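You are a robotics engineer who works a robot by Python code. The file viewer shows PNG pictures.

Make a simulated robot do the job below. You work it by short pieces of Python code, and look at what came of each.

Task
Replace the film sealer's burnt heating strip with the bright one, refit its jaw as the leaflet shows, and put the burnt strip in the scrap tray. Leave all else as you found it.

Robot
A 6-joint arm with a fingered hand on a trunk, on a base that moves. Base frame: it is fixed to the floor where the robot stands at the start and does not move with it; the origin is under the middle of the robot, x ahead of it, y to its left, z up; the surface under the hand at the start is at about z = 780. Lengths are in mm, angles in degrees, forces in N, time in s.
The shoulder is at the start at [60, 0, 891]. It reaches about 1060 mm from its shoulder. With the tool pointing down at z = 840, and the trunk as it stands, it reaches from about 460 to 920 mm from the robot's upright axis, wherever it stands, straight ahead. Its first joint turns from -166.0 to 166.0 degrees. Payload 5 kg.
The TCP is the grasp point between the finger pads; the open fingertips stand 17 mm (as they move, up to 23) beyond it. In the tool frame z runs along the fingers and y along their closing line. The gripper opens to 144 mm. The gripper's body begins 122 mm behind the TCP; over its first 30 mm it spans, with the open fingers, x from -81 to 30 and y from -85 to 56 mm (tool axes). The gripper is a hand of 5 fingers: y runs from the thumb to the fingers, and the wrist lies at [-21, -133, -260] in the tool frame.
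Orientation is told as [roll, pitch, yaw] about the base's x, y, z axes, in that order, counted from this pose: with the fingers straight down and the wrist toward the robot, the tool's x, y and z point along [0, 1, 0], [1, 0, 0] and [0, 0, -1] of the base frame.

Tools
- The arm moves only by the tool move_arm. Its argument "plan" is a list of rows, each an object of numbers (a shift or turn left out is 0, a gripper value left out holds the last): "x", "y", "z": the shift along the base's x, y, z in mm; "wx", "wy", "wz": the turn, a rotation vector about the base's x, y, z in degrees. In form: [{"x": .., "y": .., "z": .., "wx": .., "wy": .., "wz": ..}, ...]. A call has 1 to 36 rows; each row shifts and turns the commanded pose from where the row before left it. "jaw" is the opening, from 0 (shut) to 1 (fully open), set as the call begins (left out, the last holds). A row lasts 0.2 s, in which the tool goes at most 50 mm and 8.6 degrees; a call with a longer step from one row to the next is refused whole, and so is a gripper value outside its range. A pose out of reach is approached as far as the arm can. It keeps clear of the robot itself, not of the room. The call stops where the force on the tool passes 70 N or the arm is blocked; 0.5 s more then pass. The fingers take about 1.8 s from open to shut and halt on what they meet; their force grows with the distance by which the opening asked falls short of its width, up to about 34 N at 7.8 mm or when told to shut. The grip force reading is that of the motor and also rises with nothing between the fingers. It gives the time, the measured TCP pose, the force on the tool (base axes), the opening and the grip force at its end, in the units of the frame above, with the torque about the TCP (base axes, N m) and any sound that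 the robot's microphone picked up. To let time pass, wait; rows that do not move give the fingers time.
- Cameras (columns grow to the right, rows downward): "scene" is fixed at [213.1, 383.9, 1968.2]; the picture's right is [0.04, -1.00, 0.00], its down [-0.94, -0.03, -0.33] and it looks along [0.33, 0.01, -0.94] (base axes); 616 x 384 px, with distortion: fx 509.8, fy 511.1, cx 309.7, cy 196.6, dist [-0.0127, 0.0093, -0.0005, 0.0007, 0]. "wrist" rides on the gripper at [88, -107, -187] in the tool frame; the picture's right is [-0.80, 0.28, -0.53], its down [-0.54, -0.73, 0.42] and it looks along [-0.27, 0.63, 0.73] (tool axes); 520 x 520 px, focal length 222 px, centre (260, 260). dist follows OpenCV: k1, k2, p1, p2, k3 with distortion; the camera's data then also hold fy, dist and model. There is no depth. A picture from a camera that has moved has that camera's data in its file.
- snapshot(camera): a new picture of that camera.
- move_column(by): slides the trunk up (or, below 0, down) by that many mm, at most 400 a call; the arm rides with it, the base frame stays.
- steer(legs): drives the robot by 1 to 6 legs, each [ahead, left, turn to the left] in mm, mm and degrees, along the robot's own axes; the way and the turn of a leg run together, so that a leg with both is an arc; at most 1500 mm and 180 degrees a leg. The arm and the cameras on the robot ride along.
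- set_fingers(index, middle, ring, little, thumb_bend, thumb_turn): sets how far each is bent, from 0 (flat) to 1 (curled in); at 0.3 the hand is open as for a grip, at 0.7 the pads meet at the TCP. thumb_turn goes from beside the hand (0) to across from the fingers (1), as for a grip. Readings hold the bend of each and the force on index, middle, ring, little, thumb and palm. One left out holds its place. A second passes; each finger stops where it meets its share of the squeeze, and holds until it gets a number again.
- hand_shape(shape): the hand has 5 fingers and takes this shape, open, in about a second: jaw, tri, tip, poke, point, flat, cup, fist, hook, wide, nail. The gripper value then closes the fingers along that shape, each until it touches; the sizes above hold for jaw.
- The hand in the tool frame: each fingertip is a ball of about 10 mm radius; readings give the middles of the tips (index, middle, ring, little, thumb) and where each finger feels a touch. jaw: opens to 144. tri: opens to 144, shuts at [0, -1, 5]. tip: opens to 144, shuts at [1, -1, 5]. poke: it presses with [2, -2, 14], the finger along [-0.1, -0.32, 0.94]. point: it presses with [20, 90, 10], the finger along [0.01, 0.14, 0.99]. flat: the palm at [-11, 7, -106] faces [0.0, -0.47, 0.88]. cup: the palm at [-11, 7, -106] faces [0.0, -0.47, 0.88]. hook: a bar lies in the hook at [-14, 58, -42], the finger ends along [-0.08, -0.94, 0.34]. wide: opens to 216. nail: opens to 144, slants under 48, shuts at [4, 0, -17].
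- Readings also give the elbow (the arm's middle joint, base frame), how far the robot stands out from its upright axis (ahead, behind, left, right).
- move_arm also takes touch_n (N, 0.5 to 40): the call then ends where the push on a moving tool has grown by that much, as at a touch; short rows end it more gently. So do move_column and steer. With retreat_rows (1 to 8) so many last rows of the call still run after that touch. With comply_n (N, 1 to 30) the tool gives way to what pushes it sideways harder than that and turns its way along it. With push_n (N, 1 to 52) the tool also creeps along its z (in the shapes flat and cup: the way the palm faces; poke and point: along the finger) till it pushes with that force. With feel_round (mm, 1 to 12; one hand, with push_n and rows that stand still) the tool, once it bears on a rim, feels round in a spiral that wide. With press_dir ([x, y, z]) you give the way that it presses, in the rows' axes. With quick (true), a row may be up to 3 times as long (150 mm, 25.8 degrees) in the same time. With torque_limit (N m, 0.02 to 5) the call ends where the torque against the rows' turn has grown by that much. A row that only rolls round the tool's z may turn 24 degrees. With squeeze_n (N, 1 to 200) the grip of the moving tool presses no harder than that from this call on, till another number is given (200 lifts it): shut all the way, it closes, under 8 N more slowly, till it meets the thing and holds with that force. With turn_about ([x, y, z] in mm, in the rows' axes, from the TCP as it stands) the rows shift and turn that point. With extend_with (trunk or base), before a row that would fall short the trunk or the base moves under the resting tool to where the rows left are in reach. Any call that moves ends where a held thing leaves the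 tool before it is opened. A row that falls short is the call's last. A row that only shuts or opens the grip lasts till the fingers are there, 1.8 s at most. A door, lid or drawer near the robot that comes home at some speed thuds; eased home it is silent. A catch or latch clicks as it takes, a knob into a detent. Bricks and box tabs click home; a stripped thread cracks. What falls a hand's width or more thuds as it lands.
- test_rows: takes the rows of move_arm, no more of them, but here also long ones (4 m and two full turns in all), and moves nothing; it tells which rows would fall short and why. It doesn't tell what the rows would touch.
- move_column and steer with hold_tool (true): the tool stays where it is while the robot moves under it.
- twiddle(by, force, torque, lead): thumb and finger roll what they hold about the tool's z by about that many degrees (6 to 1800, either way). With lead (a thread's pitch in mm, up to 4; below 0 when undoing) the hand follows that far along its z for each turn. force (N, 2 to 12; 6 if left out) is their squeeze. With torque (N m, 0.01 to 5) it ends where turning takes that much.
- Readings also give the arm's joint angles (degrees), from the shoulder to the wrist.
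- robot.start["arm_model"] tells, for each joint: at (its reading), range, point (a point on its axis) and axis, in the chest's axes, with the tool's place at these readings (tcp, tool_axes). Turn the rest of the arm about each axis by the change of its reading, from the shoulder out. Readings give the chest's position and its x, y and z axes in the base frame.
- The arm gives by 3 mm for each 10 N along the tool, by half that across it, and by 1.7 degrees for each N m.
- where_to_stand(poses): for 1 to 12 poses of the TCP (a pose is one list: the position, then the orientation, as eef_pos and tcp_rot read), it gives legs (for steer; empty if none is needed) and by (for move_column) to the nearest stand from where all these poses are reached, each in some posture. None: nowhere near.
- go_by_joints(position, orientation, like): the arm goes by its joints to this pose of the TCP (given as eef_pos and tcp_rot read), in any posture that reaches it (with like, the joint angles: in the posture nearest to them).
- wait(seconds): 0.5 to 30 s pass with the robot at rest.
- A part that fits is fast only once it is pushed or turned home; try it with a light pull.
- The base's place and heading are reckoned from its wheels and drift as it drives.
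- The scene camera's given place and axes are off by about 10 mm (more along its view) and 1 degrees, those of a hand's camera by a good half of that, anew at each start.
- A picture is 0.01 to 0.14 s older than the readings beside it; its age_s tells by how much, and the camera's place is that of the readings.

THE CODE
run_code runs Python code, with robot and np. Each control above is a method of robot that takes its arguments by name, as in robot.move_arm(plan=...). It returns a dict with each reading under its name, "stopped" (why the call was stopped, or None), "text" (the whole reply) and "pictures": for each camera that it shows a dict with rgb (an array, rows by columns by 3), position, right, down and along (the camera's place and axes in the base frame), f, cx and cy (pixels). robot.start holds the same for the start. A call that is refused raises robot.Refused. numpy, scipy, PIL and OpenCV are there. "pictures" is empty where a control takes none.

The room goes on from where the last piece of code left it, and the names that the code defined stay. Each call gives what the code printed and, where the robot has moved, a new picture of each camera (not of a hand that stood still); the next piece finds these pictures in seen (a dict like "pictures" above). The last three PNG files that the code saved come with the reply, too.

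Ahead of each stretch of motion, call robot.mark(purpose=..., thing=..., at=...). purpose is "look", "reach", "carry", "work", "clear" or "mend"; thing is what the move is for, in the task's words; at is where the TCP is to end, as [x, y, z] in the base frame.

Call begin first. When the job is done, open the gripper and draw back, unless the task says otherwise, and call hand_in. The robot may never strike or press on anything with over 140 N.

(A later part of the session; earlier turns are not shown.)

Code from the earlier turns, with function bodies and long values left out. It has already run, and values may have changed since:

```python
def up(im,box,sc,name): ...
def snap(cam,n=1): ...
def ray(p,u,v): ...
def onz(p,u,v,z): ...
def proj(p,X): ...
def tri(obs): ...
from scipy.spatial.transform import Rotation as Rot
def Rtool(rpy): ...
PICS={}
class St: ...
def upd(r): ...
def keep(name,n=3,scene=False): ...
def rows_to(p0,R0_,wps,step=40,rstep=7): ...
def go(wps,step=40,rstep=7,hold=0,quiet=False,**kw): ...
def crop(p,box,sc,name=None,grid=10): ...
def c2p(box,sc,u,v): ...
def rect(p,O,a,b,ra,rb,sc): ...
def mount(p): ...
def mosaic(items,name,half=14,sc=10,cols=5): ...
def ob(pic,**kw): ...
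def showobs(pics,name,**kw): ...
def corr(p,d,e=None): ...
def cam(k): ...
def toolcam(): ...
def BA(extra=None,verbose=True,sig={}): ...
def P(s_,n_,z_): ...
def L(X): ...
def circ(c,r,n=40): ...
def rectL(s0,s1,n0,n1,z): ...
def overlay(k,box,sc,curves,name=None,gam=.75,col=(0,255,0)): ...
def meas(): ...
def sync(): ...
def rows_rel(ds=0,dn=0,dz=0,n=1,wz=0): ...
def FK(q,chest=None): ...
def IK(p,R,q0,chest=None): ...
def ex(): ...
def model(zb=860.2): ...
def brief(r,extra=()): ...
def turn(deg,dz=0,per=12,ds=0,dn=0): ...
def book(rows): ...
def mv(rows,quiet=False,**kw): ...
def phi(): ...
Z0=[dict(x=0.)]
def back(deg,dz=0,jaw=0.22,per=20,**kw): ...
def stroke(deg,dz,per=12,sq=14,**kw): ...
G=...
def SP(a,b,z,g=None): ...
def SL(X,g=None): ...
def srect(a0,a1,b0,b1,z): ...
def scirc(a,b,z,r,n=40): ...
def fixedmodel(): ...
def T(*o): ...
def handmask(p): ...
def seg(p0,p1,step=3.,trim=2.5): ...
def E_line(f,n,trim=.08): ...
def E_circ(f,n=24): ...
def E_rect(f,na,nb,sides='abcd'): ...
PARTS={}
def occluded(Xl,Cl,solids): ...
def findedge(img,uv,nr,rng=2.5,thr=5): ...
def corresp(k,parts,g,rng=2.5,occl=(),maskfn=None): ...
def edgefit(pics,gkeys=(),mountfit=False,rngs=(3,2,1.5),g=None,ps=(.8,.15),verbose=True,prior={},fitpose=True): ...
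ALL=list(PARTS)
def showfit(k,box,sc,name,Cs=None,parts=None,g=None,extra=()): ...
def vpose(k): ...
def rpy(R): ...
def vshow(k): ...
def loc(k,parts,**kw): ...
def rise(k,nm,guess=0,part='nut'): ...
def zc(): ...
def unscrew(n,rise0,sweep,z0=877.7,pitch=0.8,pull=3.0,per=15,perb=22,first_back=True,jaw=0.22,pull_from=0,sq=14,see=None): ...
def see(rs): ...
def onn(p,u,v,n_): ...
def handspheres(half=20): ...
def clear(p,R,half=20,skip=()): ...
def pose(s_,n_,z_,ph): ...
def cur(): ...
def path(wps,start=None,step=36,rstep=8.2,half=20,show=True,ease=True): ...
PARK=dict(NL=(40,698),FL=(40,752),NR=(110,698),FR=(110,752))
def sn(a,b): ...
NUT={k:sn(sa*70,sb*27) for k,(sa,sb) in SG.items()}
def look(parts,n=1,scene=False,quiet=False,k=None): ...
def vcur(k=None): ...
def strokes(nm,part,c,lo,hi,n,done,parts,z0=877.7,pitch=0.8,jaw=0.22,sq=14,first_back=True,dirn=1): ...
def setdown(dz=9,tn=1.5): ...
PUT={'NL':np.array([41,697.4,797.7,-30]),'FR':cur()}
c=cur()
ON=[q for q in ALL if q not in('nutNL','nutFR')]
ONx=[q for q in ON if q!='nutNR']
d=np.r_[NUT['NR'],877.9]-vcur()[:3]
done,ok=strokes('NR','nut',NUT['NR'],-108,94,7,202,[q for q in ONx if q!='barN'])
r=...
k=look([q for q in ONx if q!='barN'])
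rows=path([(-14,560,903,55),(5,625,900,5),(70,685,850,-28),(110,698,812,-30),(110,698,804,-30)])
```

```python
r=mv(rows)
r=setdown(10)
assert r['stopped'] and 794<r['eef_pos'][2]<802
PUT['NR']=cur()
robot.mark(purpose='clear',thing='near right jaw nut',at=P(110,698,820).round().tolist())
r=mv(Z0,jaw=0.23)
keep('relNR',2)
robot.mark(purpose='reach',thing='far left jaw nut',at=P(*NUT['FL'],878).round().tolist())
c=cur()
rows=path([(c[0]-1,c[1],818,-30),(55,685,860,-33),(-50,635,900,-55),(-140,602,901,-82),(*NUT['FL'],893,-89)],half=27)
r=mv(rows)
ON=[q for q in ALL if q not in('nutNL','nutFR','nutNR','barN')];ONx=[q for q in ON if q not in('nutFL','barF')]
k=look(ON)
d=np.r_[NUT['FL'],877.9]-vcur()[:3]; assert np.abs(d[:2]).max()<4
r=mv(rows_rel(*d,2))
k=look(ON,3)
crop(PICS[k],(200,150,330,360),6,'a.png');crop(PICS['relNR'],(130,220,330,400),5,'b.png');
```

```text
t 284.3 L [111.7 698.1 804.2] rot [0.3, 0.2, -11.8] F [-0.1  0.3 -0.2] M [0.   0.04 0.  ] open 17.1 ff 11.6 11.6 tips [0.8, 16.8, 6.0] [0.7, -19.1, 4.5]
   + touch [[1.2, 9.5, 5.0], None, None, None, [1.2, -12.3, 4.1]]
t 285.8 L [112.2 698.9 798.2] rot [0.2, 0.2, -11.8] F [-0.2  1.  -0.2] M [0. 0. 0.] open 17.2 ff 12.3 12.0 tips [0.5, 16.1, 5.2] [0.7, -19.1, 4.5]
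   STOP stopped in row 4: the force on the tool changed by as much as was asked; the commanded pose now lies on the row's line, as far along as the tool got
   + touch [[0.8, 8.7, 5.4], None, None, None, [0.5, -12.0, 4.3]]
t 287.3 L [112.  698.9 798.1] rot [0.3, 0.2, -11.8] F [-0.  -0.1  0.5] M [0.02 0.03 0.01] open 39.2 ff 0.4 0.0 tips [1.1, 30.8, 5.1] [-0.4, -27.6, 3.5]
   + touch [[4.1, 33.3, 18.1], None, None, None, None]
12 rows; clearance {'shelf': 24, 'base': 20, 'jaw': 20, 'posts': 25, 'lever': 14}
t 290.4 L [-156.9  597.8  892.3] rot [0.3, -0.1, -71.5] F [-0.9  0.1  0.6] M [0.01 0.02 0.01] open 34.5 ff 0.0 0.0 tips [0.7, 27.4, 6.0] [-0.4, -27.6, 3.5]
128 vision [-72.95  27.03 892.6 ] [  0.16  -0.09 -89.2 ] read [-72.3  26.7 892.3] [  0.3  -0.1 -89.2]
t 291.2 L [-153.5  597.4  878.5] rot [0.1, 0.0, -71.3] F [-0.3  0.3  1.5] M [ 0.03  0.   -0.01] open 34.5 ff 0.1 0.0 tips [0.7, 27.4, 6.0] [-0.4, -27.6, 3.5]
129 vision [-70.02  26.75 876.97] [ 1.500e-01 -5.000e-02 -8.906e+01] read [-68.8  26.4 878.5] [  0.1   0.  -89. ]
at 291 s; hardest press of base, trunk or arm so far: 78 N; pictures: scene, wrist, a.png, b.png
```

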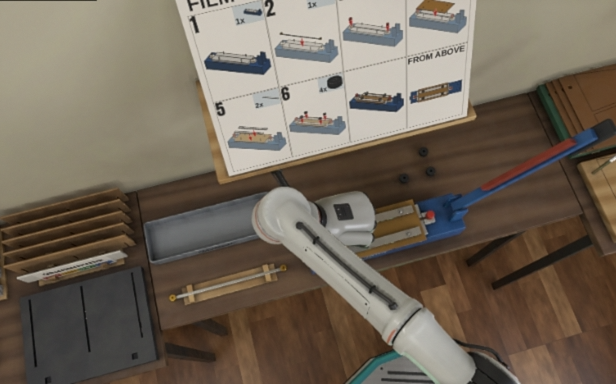

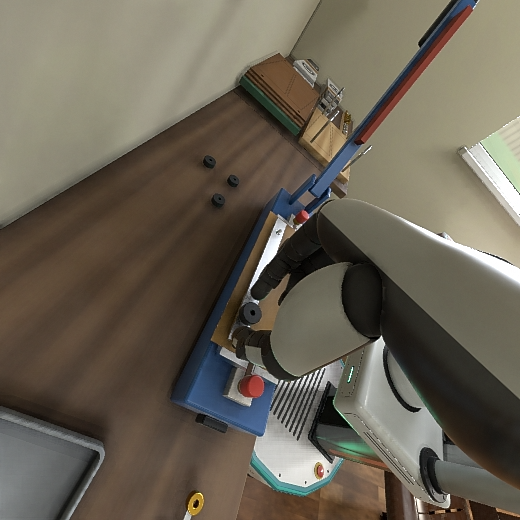

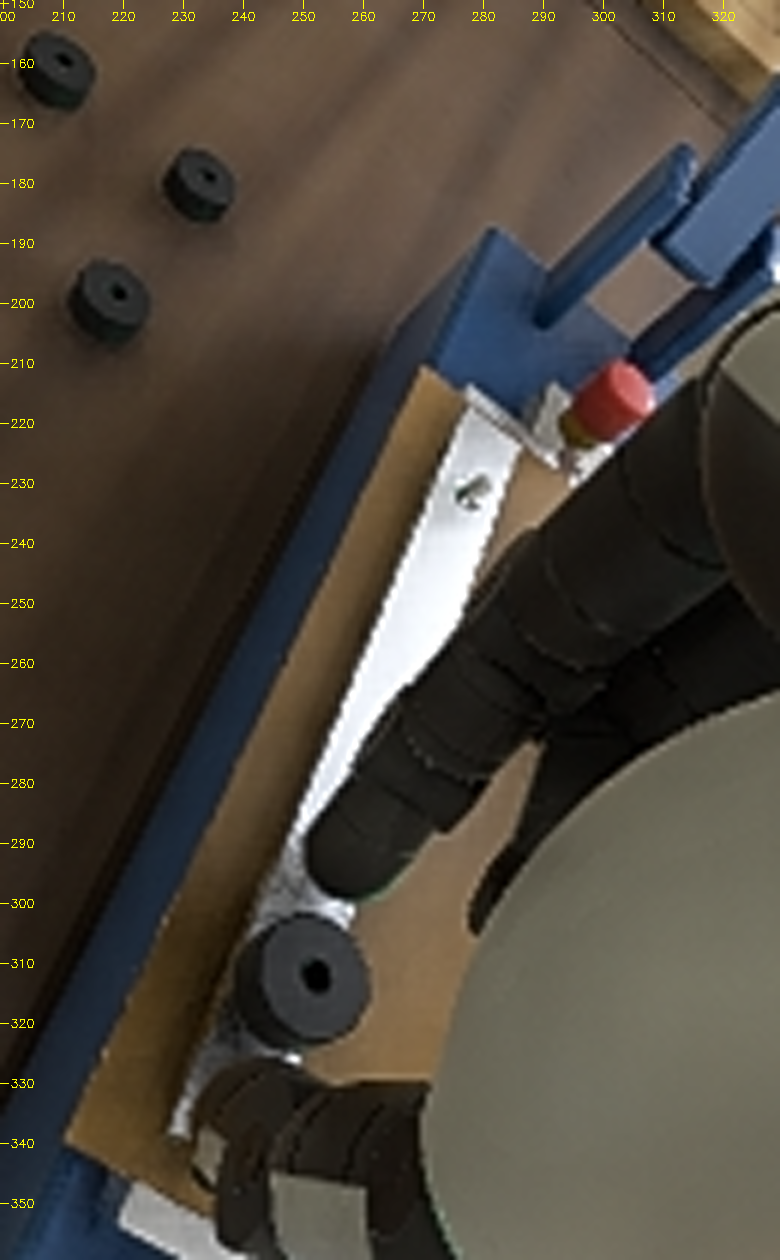

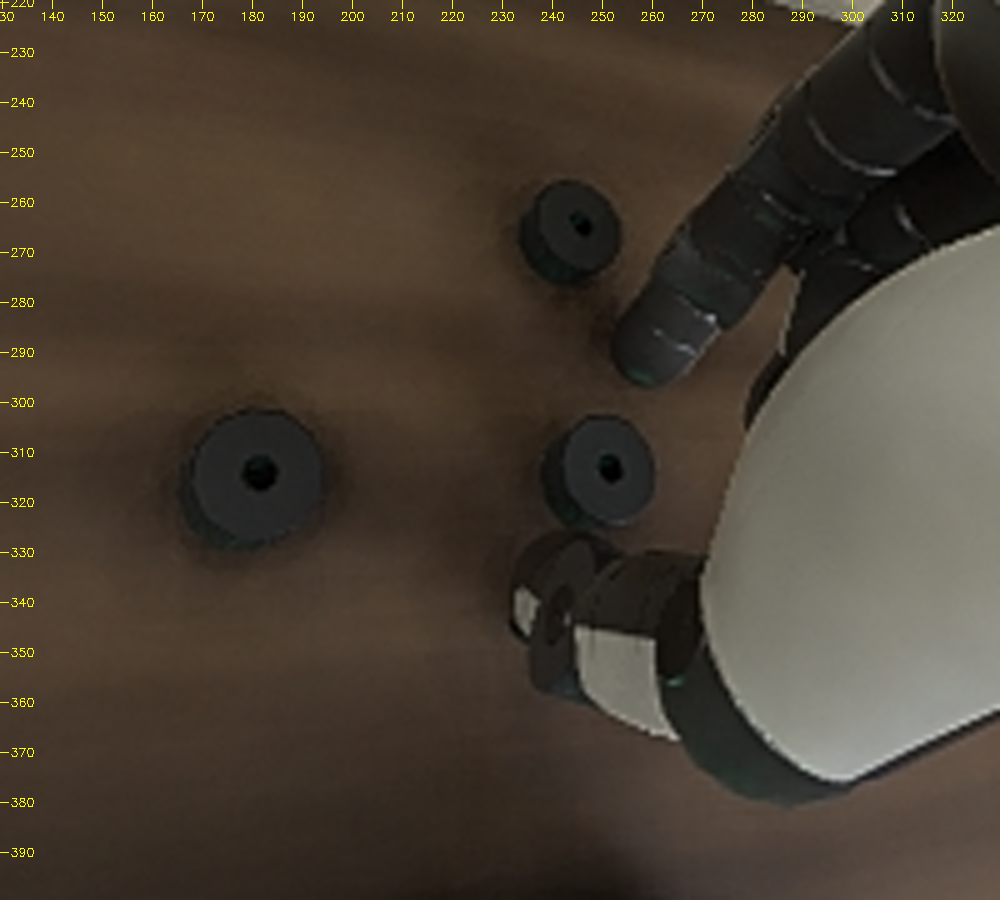

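```python
robot.mark(purpose='work',thing='far left jaw nut',at=P(*NUT['FL'],880).round().tolist())
r=mv(rows_rel(0,0.2,0.6)+Z0*2+turn(24,0,6)+turn(137,0.4,15),jaw=0,squeeze_n=22)
assert not r['stopped'] and abs(r['moment'][2])<0.1
done,ok=strokes('FL','nut',NUT['FL'],-89,72,9,161,ONx)
if ok:
    robot.mark(purpose='carry',thing='far left jaw nut',at=P(*PARK['FL'],798).round().tolist())
    r=mv(rows_rel(0,0,4,2)+rows_rel(0,0,10,2),touch_n=2.5)
k=look(ONx);crop(PICS[k],(205,270,295,360),8,'a.png');
rows=path([(-135,606,897,40),(-80,655,888,0),(0,722,836,-26),(40,752,811,-30),(40,752,804,-30)])
```

```text
t 296.3 L [-154.7  597.6  878.7] rot [-0.2, 0.0, 89.6] F [-2.2 -1.3  2.9] M [ 0.01 -0.04 -0.02] open 18.9 ff 20.6 20.1 tips [1.6, 17.3, 4.2] [1.5, -19.3, 2.6]
   + touch [[1.1, 11.0, 4.6], None, None, None, [1.8, -12.2, 5.6]]
0 t 304.2 seen rise 0.12 exp 0.36 corr [0. 0. 0.] done 322 F [-2.   3.5  0.5] Mz 0.01 open 15.9 []
1 t 312.4 seen rise 0.43 exp 0.72 corr [0.  0.  0.9] done 483 F [-1.9 -0.3 -1.6] Mz 0.0 open 20.3 []
2 t 320.3 seen rise 0.92 exp 1.07 corr [0.5 0.  0. ] done 644 F [-2.7  2.3  0.7] Mz -0.02 open 19.9 []
3 t 327.4 seen rise 1.07 exp 1.43 corr [0.  0.8 0.9] done 805 F [-2.9 -0.5  0.2] Mz -0.04 open 16.0 []
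4 t 335.5 seen rise 1.68 exp 1.79 corr [ 0.  -0.8  0. ] done 966 F [-2.7  0.7 -0.4] Mz -0.03 open 18.5 []
5 t 343.3 seen rise 1.89 exp 2.15 corr [0. 0. 0.] done 1127 F [ 0.2  2.8 -0.2] Mz -0.03 open 15.7 []
6 t 351.2 seen rise 2.27 exp 2.5 corr [ 0.  -0.7  0. ] done 1288 F [-3.4  4.6  0.3] Mz -0.02 open 18.9 []
7 t 359.6 seen rise 2.29 exp 2.86 corr [0.6 0.  1. ] done 1449 F [-2.2  4.3  0. ] Mz 0.0 open 17.3 []
8 t 367.8 seen rise 2.82 exp 3.22 corr [0.  0.9 0.5] done 1610 F [-1.3  1.1  0.1] Mz 0.0 open 17.1 []
t 369.1 L [-153.2  595.1  895.5] rot [-0.2, -0.1, 89.6] F [0.1 0.7 0.1] M [-0.04  0.02  0.01] open 16.2 ff 12.2 12.1 tips [1.5, 17.7, 6.0] [1.5, -19.3, 4.5]
   + touch [[1.4, 11.7, 6.6], None, None, None, [1.0, -10.8, 3.9]]
139 vision [-69.    25.69 895.56] [-0.08 -0.12 71.73] read [-68.6  24.1 895.5] [-0.2 -0.1 71.9]
16 rows; clearance {'shelf': 23, 'wall': 35, 'base': 34, 'jaw': 18}
at 369 s; hardest press of base, trunk or arm so far: 78 N; pictures: scene, wrist, a.png
```

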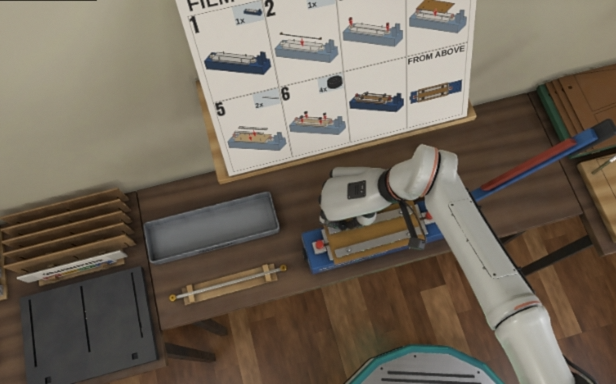

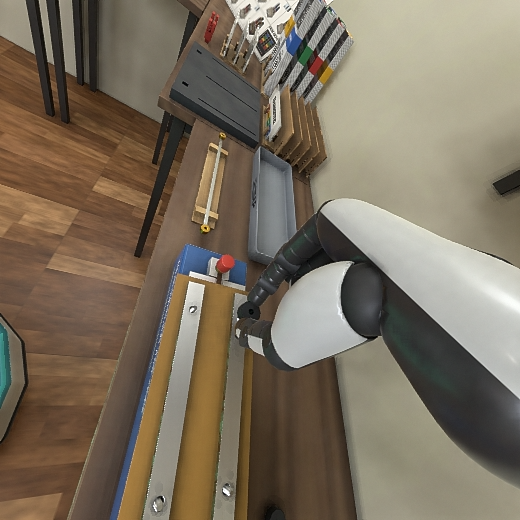

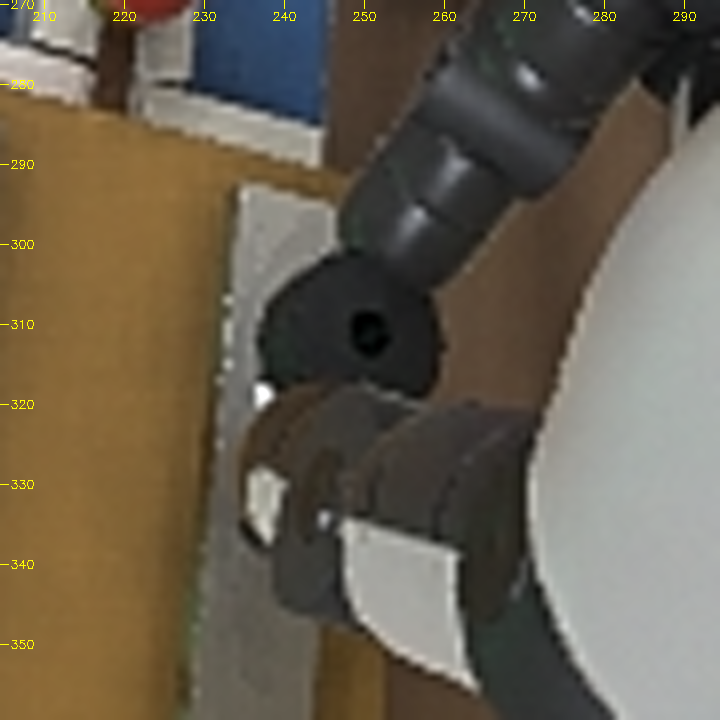

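```python
r=mv(rows)
r=setdown(10)
assert r['stopped'] and 794<r['eef_pos'][2]<802
PUT['FL']=cur()
robot.mark(purpose='clear',thing='far left jaw nut',at=P(40,752,820).round().tolist())
r=mv(Z0,jaw=0.23)
keep('relFL',2)
robot.mark(purpose='reach',thing='far clamp bar',at=SP(0,27,860).round().tolist())
c=cur()
rows=path([(c[0]-1,c[1],817,-30),(5,715,845,-25),(-55,640,900,-8),(-80,605,915,0)],half=27)
r=mv(rows)
r=upd(robot.hand_shape(shape='nail'));print(r['text'])
FIX=['blue','wbL','wbR','jaw']
k=look(FIX+['cov','capL','capR'],3,True)
crop(PICS[k],(120,240,400,470),5,'a.png');crop(PICS['relFL'],(130,220,360,470),4,'b.png');crop(PICS['139'],(135,470,255,520),12,'c.png');
```

```text
t 372.7 L [ 41.8 754.4 803.9] rot [0.0, 0.1, -12.0] F [-0.8  1.3  0.1] M [0.05 0.02 0.01] open 15.7 ff 12.5 12.5 tips [1.5, 17.7, 6.0] [1.5, -19.3, 4.5]
   + touch [[1.4, 11.1, 6.4], None, None, None, [1.8, -11.4, 4.7]]
t 374.1 L [ 40.6 755.  797.7] rot [-0.1, 0.0, -11.9] F [0.8 0.3 0.4] M [ 0.01  0.02 -0.01] open 16.3 ff 12.4 12.3 tips [1.4, 17.4, 4.7] [-0.4, -19.0, 4.4]
   STOP stopped in row 4: the force on the tool changed by as much as was asked; the commanded pose now lies on the row's line, as far along as the tool got
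   + touch [[1.5, 10.3, 5.3], None, None, None, [0.6, -10.5, 3.8]]
t 375.6 L [ 40.7 755.  797.6] rot [-0.1, 0.0, -11.9] F [ 0.  -0.3  0.7] M [ 0.05 -0.02 -0.01] open 37.0 ff 0.7 0.0 tips [-0.1, 29.6, 6.8] [-0.5, -28.4, 3.6]
   + touch [[4.6, 32.1, 17.7], None, None, None, None]
8 rows; clearance {'shelf': 30, 'wall': 25, 'base': 33, 'jaw': 17}
t 377.7 L [-80.2 604.8 914. ] rot [-0.1, -0.3, 17.6] F [-0.4  0.4 -1.1] M [0.03 0.03 0.02] open 33.3 ff 0.0 0.1 tips [0.4, 27.1, 5.5] [-0.5, -27.9, 4.1]
t: 378.6
eef_pos: [552.6, 258.2, 914.1]
tcp_rot: [-0.1, -0.2, 17.5]
wrist_force: [0.2, 0.6, -0.1]
moment: [0.0, 0.0, -0.01]
opening: 143.9
finger_force: 0.1
shape: nail
bend: [0.3, 0.93, 0.95, 0.96, 0.32, 0.97]
finger forces: [0.0, 0.0, 0.1, 0.1, 0.0, 0.0]
fingertips: [[-0.3, 80.8, 4.7], [-12.6, -5.3, -67.8], [-36.4, -9.8, -78.8], [-52.4, -11.9, -88.3], [0.0, -81.9, 3.2]]
joint angles: [-28.0, -4.2, 0.0, 109.7, -21.7, 44.5, 4.8]
elbow: [72.8, 8.3, 1245.3]
trunk travel left (down, up): [-300.0, 290.0]
robot x, y, heading: [-2.8, -1.6, -0.1]
stands out: [644.0, 319.0, 322.0, 319.0]
chest position: [1.0, 0.5, 890.9]
chest axes: [[1.0, -0.0011, -0.0006], [0.0011, 1.0, -0.0009], [0.0006, 0.0009, 1.0]]
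hardest press of base, trunk or arm so far: 78 N
stops so far: 1
140 vision [  4.47  33.1  914.86] [ 0.09  0.08 -0.19] read [  4.6  33.3 914.1] [-0.1 -0.2 -0.2]
at 379 s; hardest press of base, trunk or arm so far: 78 N; pictures: scene, wrist, a.png, b.png, c.png
```

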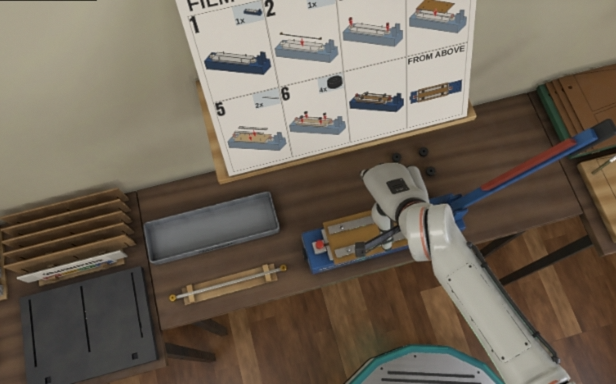

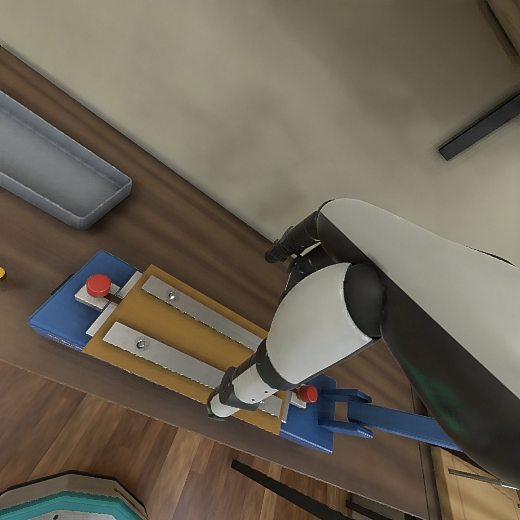

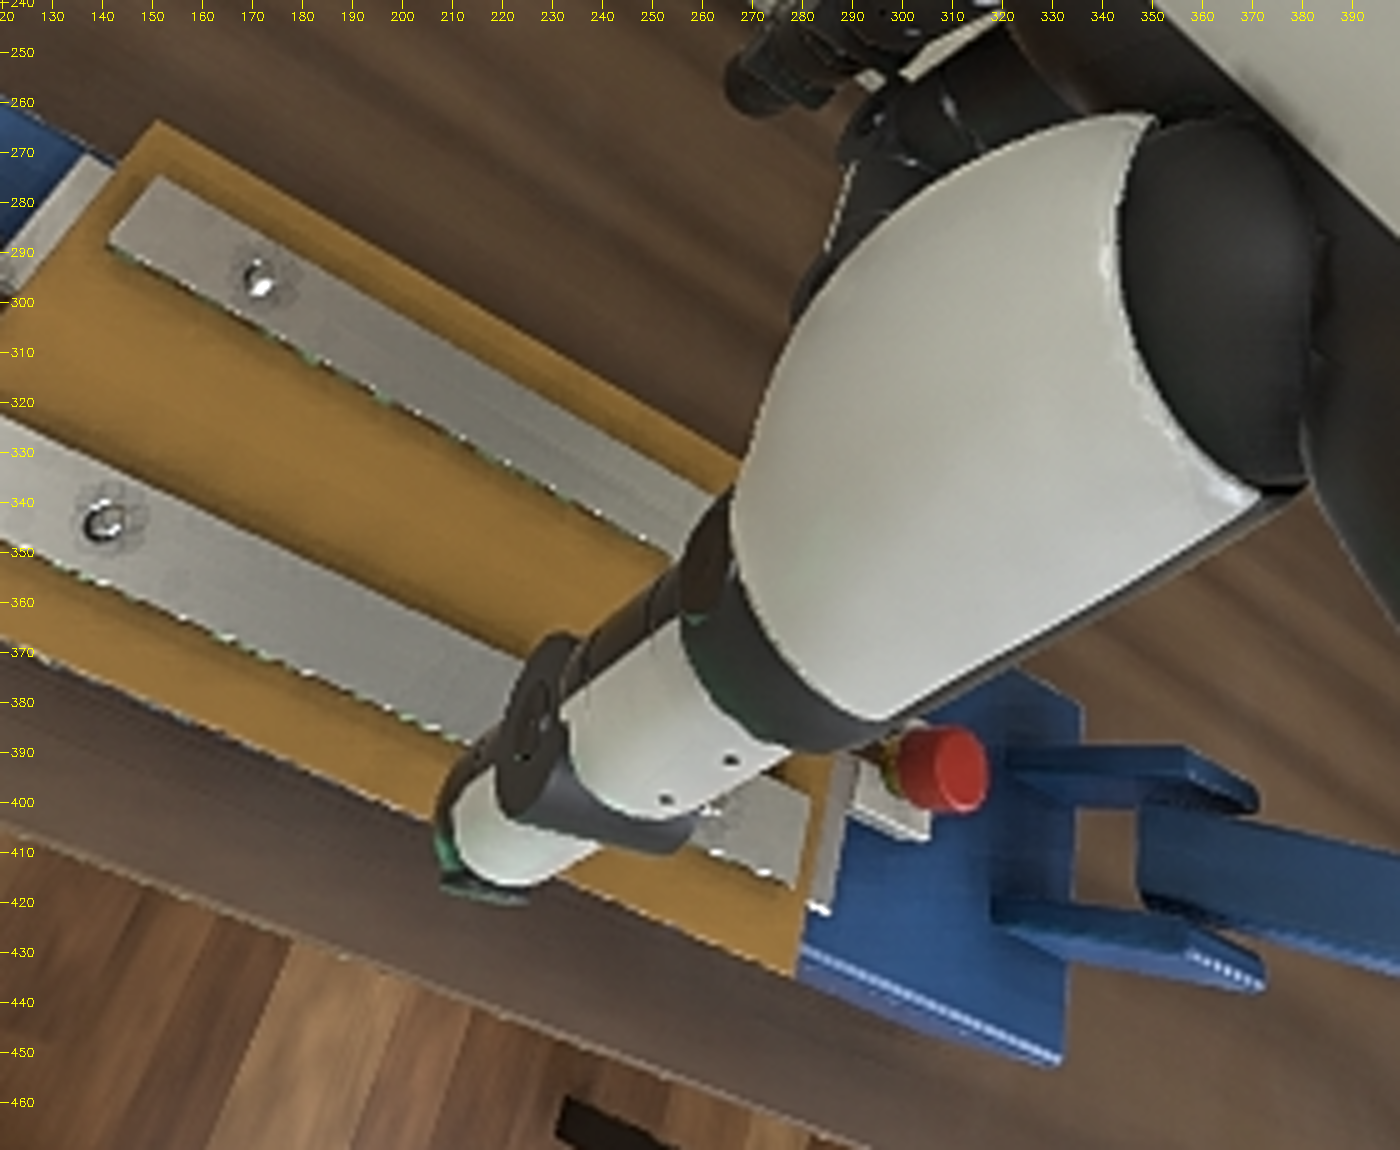

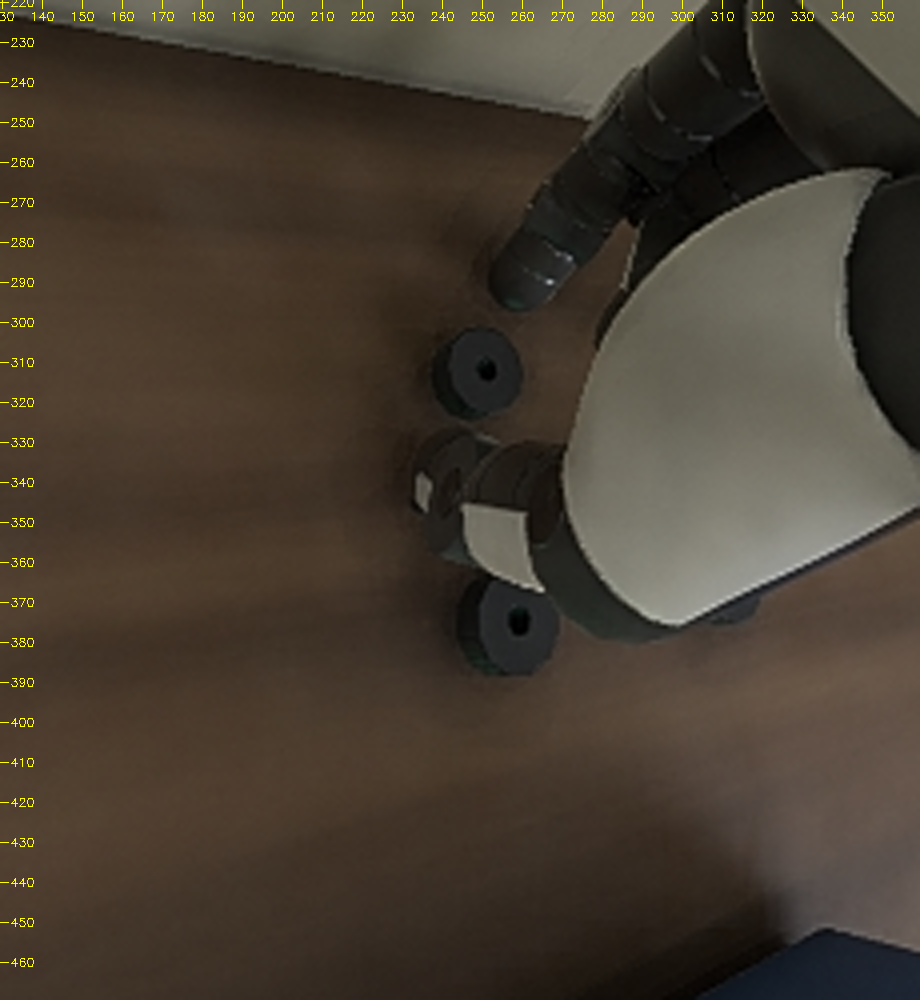

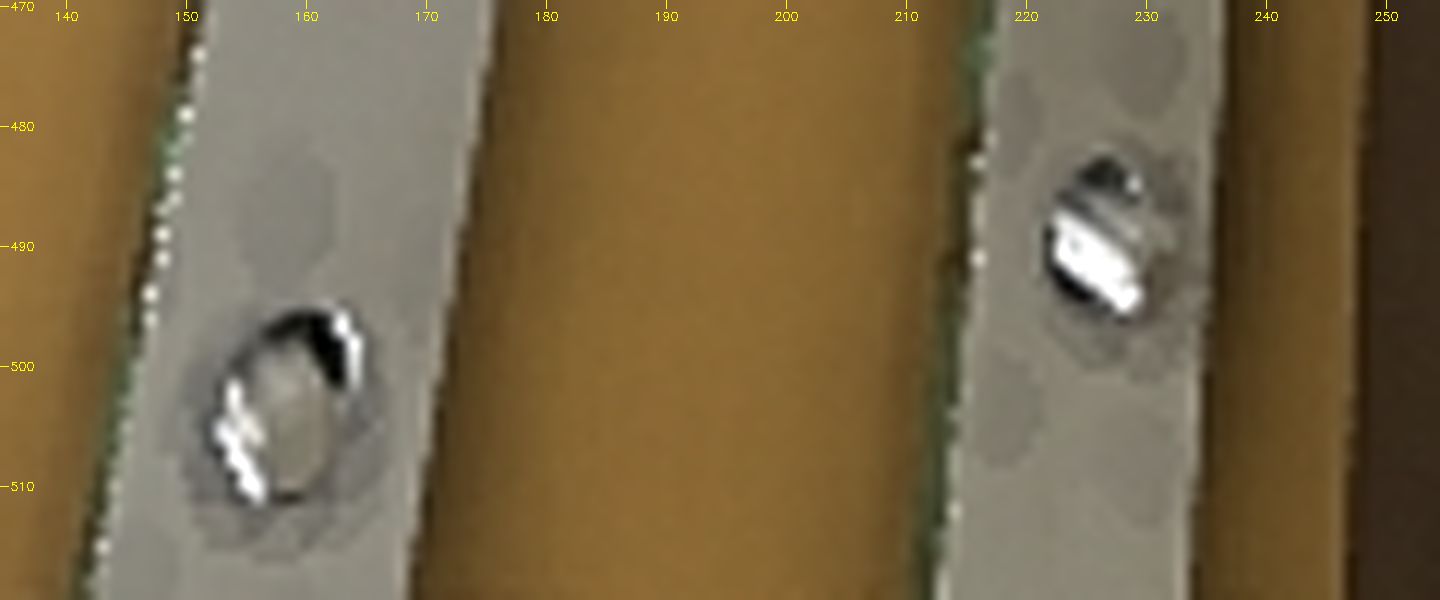

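```python
v=vcur();t=sn(0,27)
r=mv(path([(t[0],t[1],882,0)],start=v,step=8)+Z0*2,jaw=0.2)
print(r['fingertips'],r['bend'])
G.update(bNa=0.,bNb=0.,bFa=0.,bFb=0.)
k=look(FIX+['cov','capL','capR','barN','barF'],2)
crop(PICS[k],(170,230,330,390),7,'a.png');
```

```text
6 rows; clearance {'base': 25, 'jaw': 10}
t 380.7 L [-83.1 597.8 883.8] rot [-0.1, -0.2, 17.5] F [ 0.1  0.2 -0.1] M [0.03 0.01 0.  ] open 33.2 ff 0.1 0.0 tips [3.7, 25.1, -16.8] [2.4, -31.3, -18.1]
[[3.7, 25.1, -16.8], [-11.9, -4.1, -67.6], [-36.3, -9.7, -78.6], [-51.1, -12.3, -87.6], [2.4, -31.3, -18.1]] [0.71, 0.93, 0.95, 0.96, 0.48, 1.0]
141 vision [  1.13  27.16 883.43] [ 0.15  0.02 -0.17] read [  1.6  26.5 883.8] [-0.1 -0.2 -0.2]
at 381 s; hardest press of base, trunk or arm so far: 78 N; pictures: scene, wrist, a.png
```

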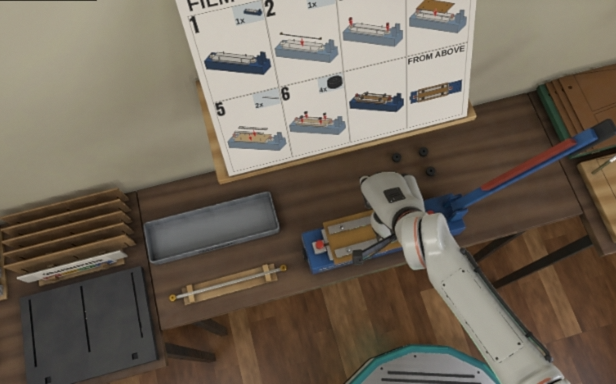

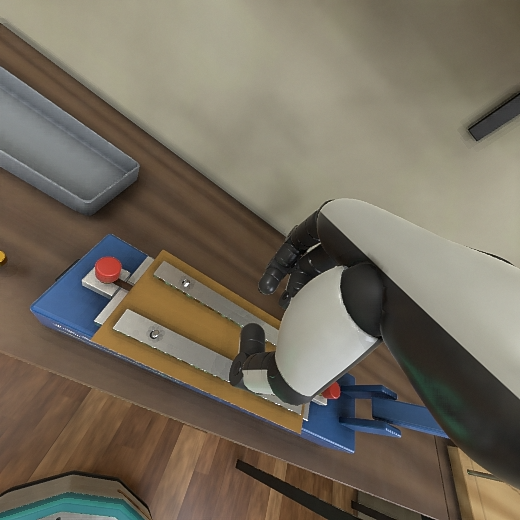

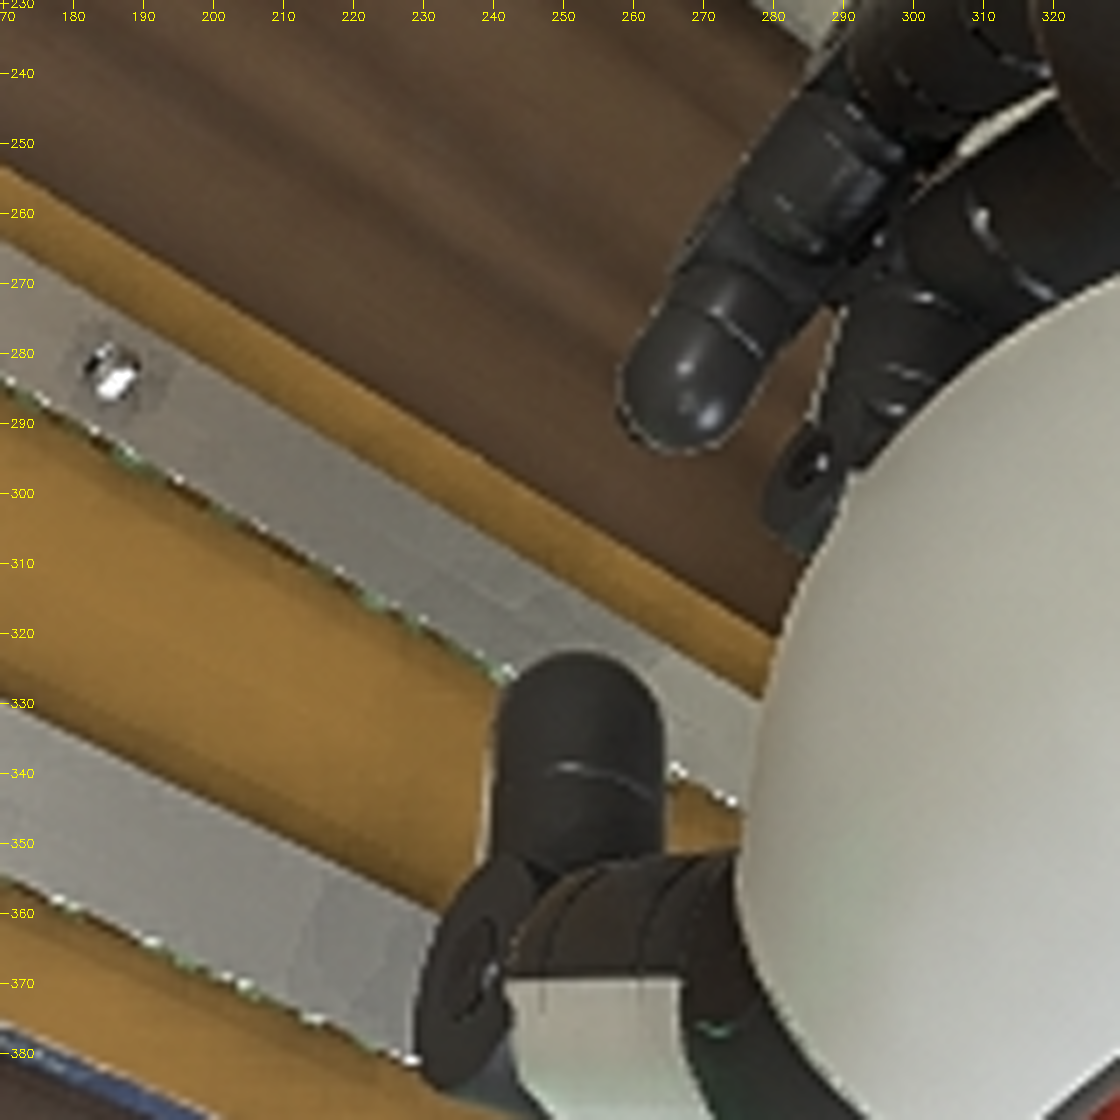

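```python
v=vcur();t=sn(3.2,28.8)
r=mv(rows_rel(t[0]-v[0],t[1]-v[1],-14,1,-v[3])+rows_rel(0,0,857-v[2]+14,2)+rows_rel(0,0,-12,6),touch_n=2.5)
k=look(FIX+['cov','capL','capR','barN'],2)
crop(PICS[k],(170,230,330,390),7,'a.png');
```

```text
t 383.5 L [-82.2 600.4 849. ] rot [-0.1, 0.0, 18.0] F [-0.4 -0.1  0.7] M [-0.01  0.01  0.01] open 29.4 ff 0.6 0.0 tips [3.7, 25.1, -16.8] [2.0, -26.1, -17.0]
   STOP stopped in row 9: the force on the tool changed by as much as was asked; the commanded pose now lies on the row's line, as far along as the tool got
   + touch [[8.0, 19.0, -6.6], None, None, None, None]
142 vision [  3.17  29.07 849.07] [0.15 0.12 0.28] read [  2.5  29.  849. ] [-0.1  0.   0.3]
at 383 s; hardest press of base, trunk or arm so far: 78 N; pictures: scene, wrist, a.png
```

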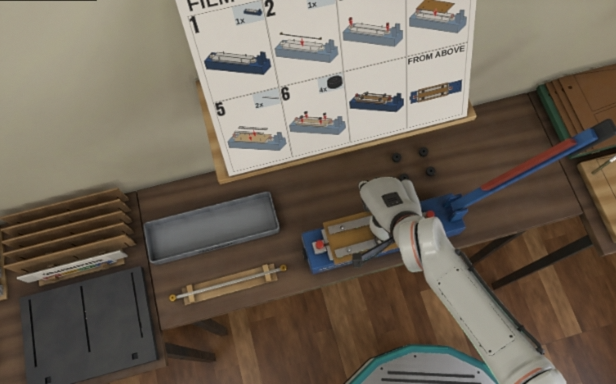

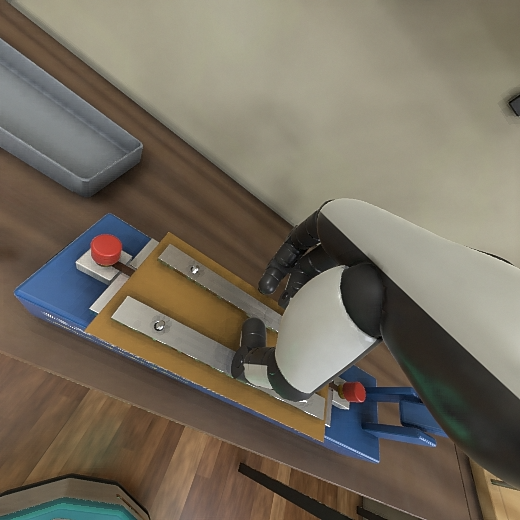

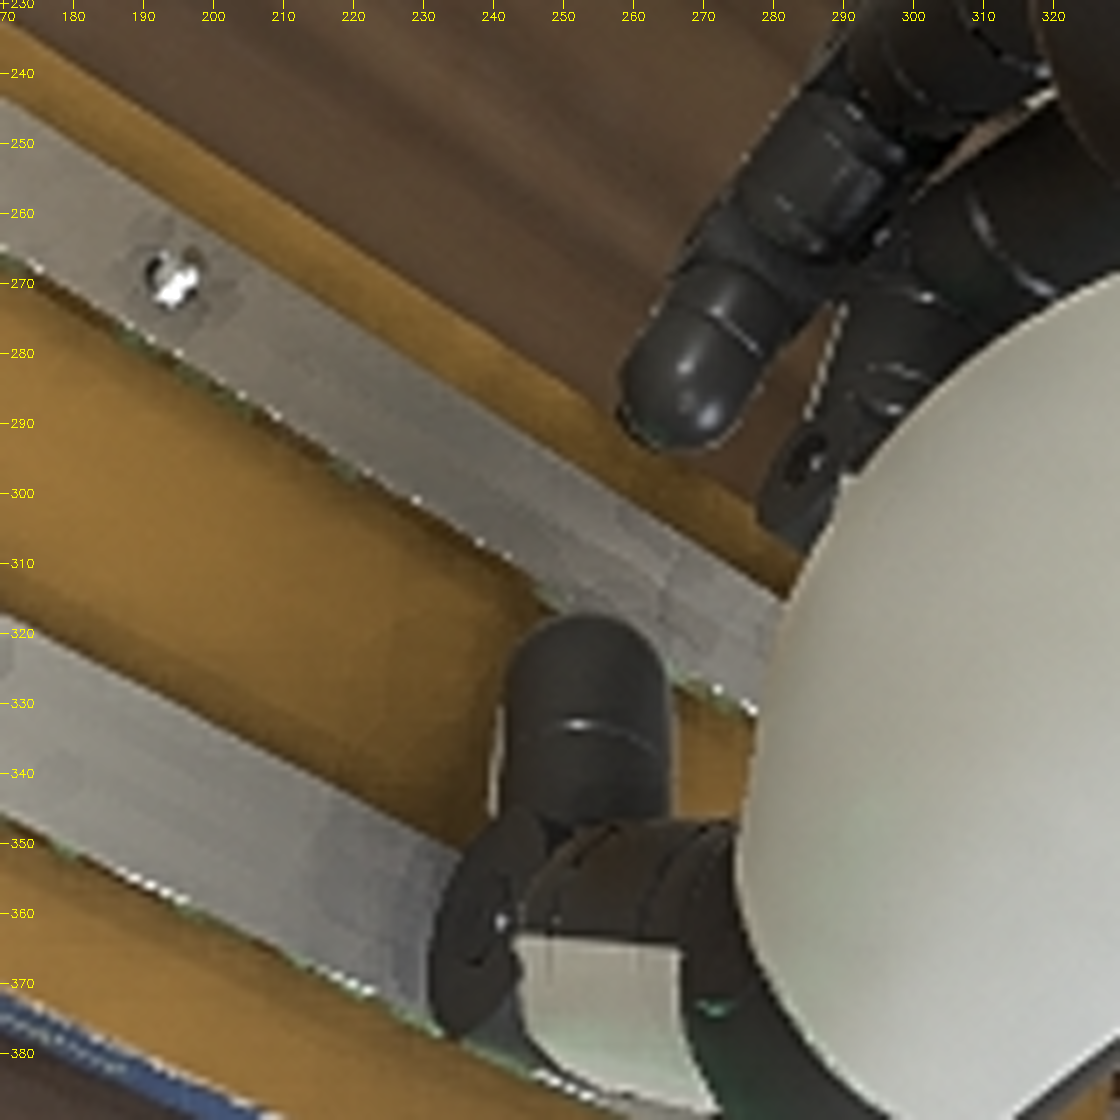

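```python
r=mv(rows_rel(0,-1.2,0)+Z0*7,jaw=0,squeeze_n=6,push_n=2)
k=look(FIX+['cov','capL','capR','barN'],2)
crop(PICS[k],(170,230,330,390),7,'a.png');
```

```text
t 385.6 L [-81.6 599.3 849.5] rot [0.0, -0.1, 18.0] F [-0.3  0.8  1.4] M [ 0.02  0.02 -0.02] open 9.3 ff 8.4 6.1 tips [4.7, 14.6, -14.7] [2.9, -19.4, -17.8]
   + touch [[2.3, 7.4, -7.7], None, None, None, [-2.3, -11.1, -6.9]]
143 vision [  2.97  27.84 849.7 ] [0.1  0.04 0.21] read [  3.1  27.9 849.5] [ 0.  -0.1  0.3]
at 386 s; hardest press of base, trunk or arm so far: 78 N; pictures: scene, wrist, a.png
```

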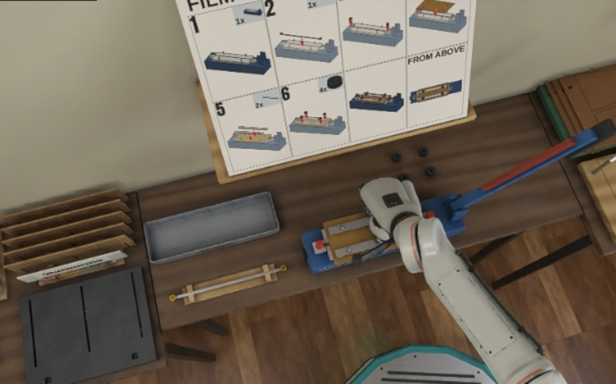

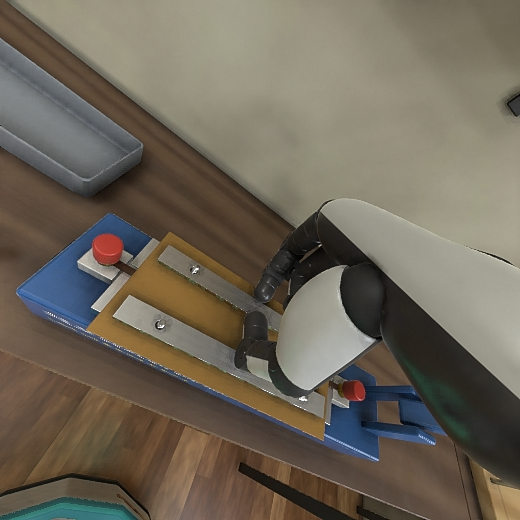

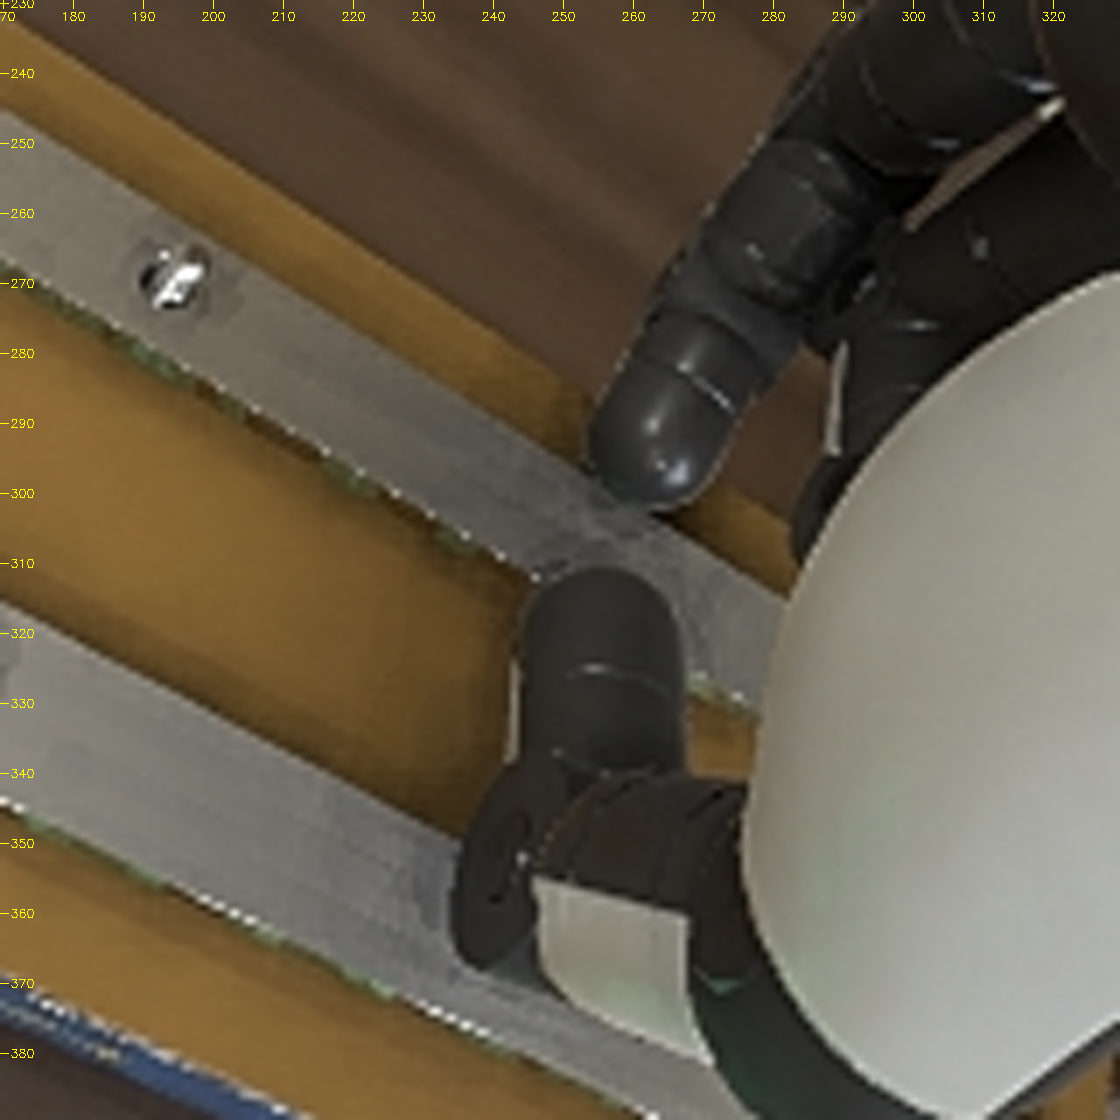

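```python
robot.mark(purpose='carry',thing='far clamp bar',at=P(-180,755,775).round().tolist())
r=mv(rows_rel(0,0,4,1)+rows_rel(0,0,24,3))
k=look(FIX+['capL','capR'],2)
# a free body: pose in the sealer frame
def body(name,edges,solid=None):
    def mk(fn):
        def f(g):
            X,Tn=fn(g);R=Rot.from_euler('xyz',[g[name+'rx'],g[name+'ry'],g[name+'rz']],degrees=True).as_matrix()
            return X@R.T+[g[name+'a'],g[name+'b'],g[name+'z']],Tn@R.T
        return f
    PARTS[name]=([mk(e) for e in edges],solid or (lambda g:[]))
    for q in('a','b','z','rx','ry','rz'): G.setdefault(name+q,0.)
body('B',E_rect(lambda g:(-g['barA'],g['barA'],-g['barW'],g['barW'],0),40,6))
def fitbody(k,name,init,free=('a','b','z','rx','ry','rz'),sig=dict(a=5,b=5,z=3,rx=3,ry=5,rz=5),rngs=(4,2.5,1.5,1.2),out=None,box=(0,150,450,480),sc=3):
    g=dict(G)
    for q,v in zip(('a','b','z','rx','ry','rz'),init): g[name+q]=v
    ks=k if isinstance(k,list) else [k]
    C=edgefit({q:[name] for q in ks},gkeys=[name+q for q in free],g=g,fitpose=False,rngs=rngs,prior={name+q:(g[name+q],sig[q]) for q in free},verbose=True)
    if out: showfit(ks[-1],box,sc,out,C,g=g)
    return np.array([g[name+q] for q in('a','b','z','rx','ry','rz')])
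x=fitbody(k,'B',[0,27,860.6+28,0,0,0],out='a.png',box=(130,220,400,460),sc=5)
```

```text
t 386.9 L [-81.2 597.9 877.3] rot [-0.1, 0.0, 18.0] F [-1.3  0.1 -0.5] M [ 0.04 -0.01  0.  ] open 8.4 ff 5.7 5.7 tips [4.7, 14.6, -14.7] [2.9, -19.4, -17.8]
   + touch [[-2.0, 6.5, -6.0], None, None, None, [-1.8, -11.6, -7.3]]
144 vision [  3.1   26.56 877.32] [0.14 0.04 0.23] read [  3.5  26.5 877.3] [-0.1  0.   0.3]
{'Ba': (np.float64(-0.17), np.float64(0.78)), 'Bb': (np.float64(22.15), np.float64(1.47)), 'Bz': (np.float64(887.38), np.float64(2.64)), 'Brx': (np.float64(-0.52), np.float64(2.1)), 'Bry': (np.float64(-0.38), np.float64(3.54)), 'Brz': (np.float64(-0.73), np.float64(2.09))}
144 n 30 mad 0.09 [-0.27  0.66  0.33  0.19  0.06  0.08]
at 387 s; hardest press of base, trunk or arm so far: 78 N; pictures: scene, wrist, a.png
```

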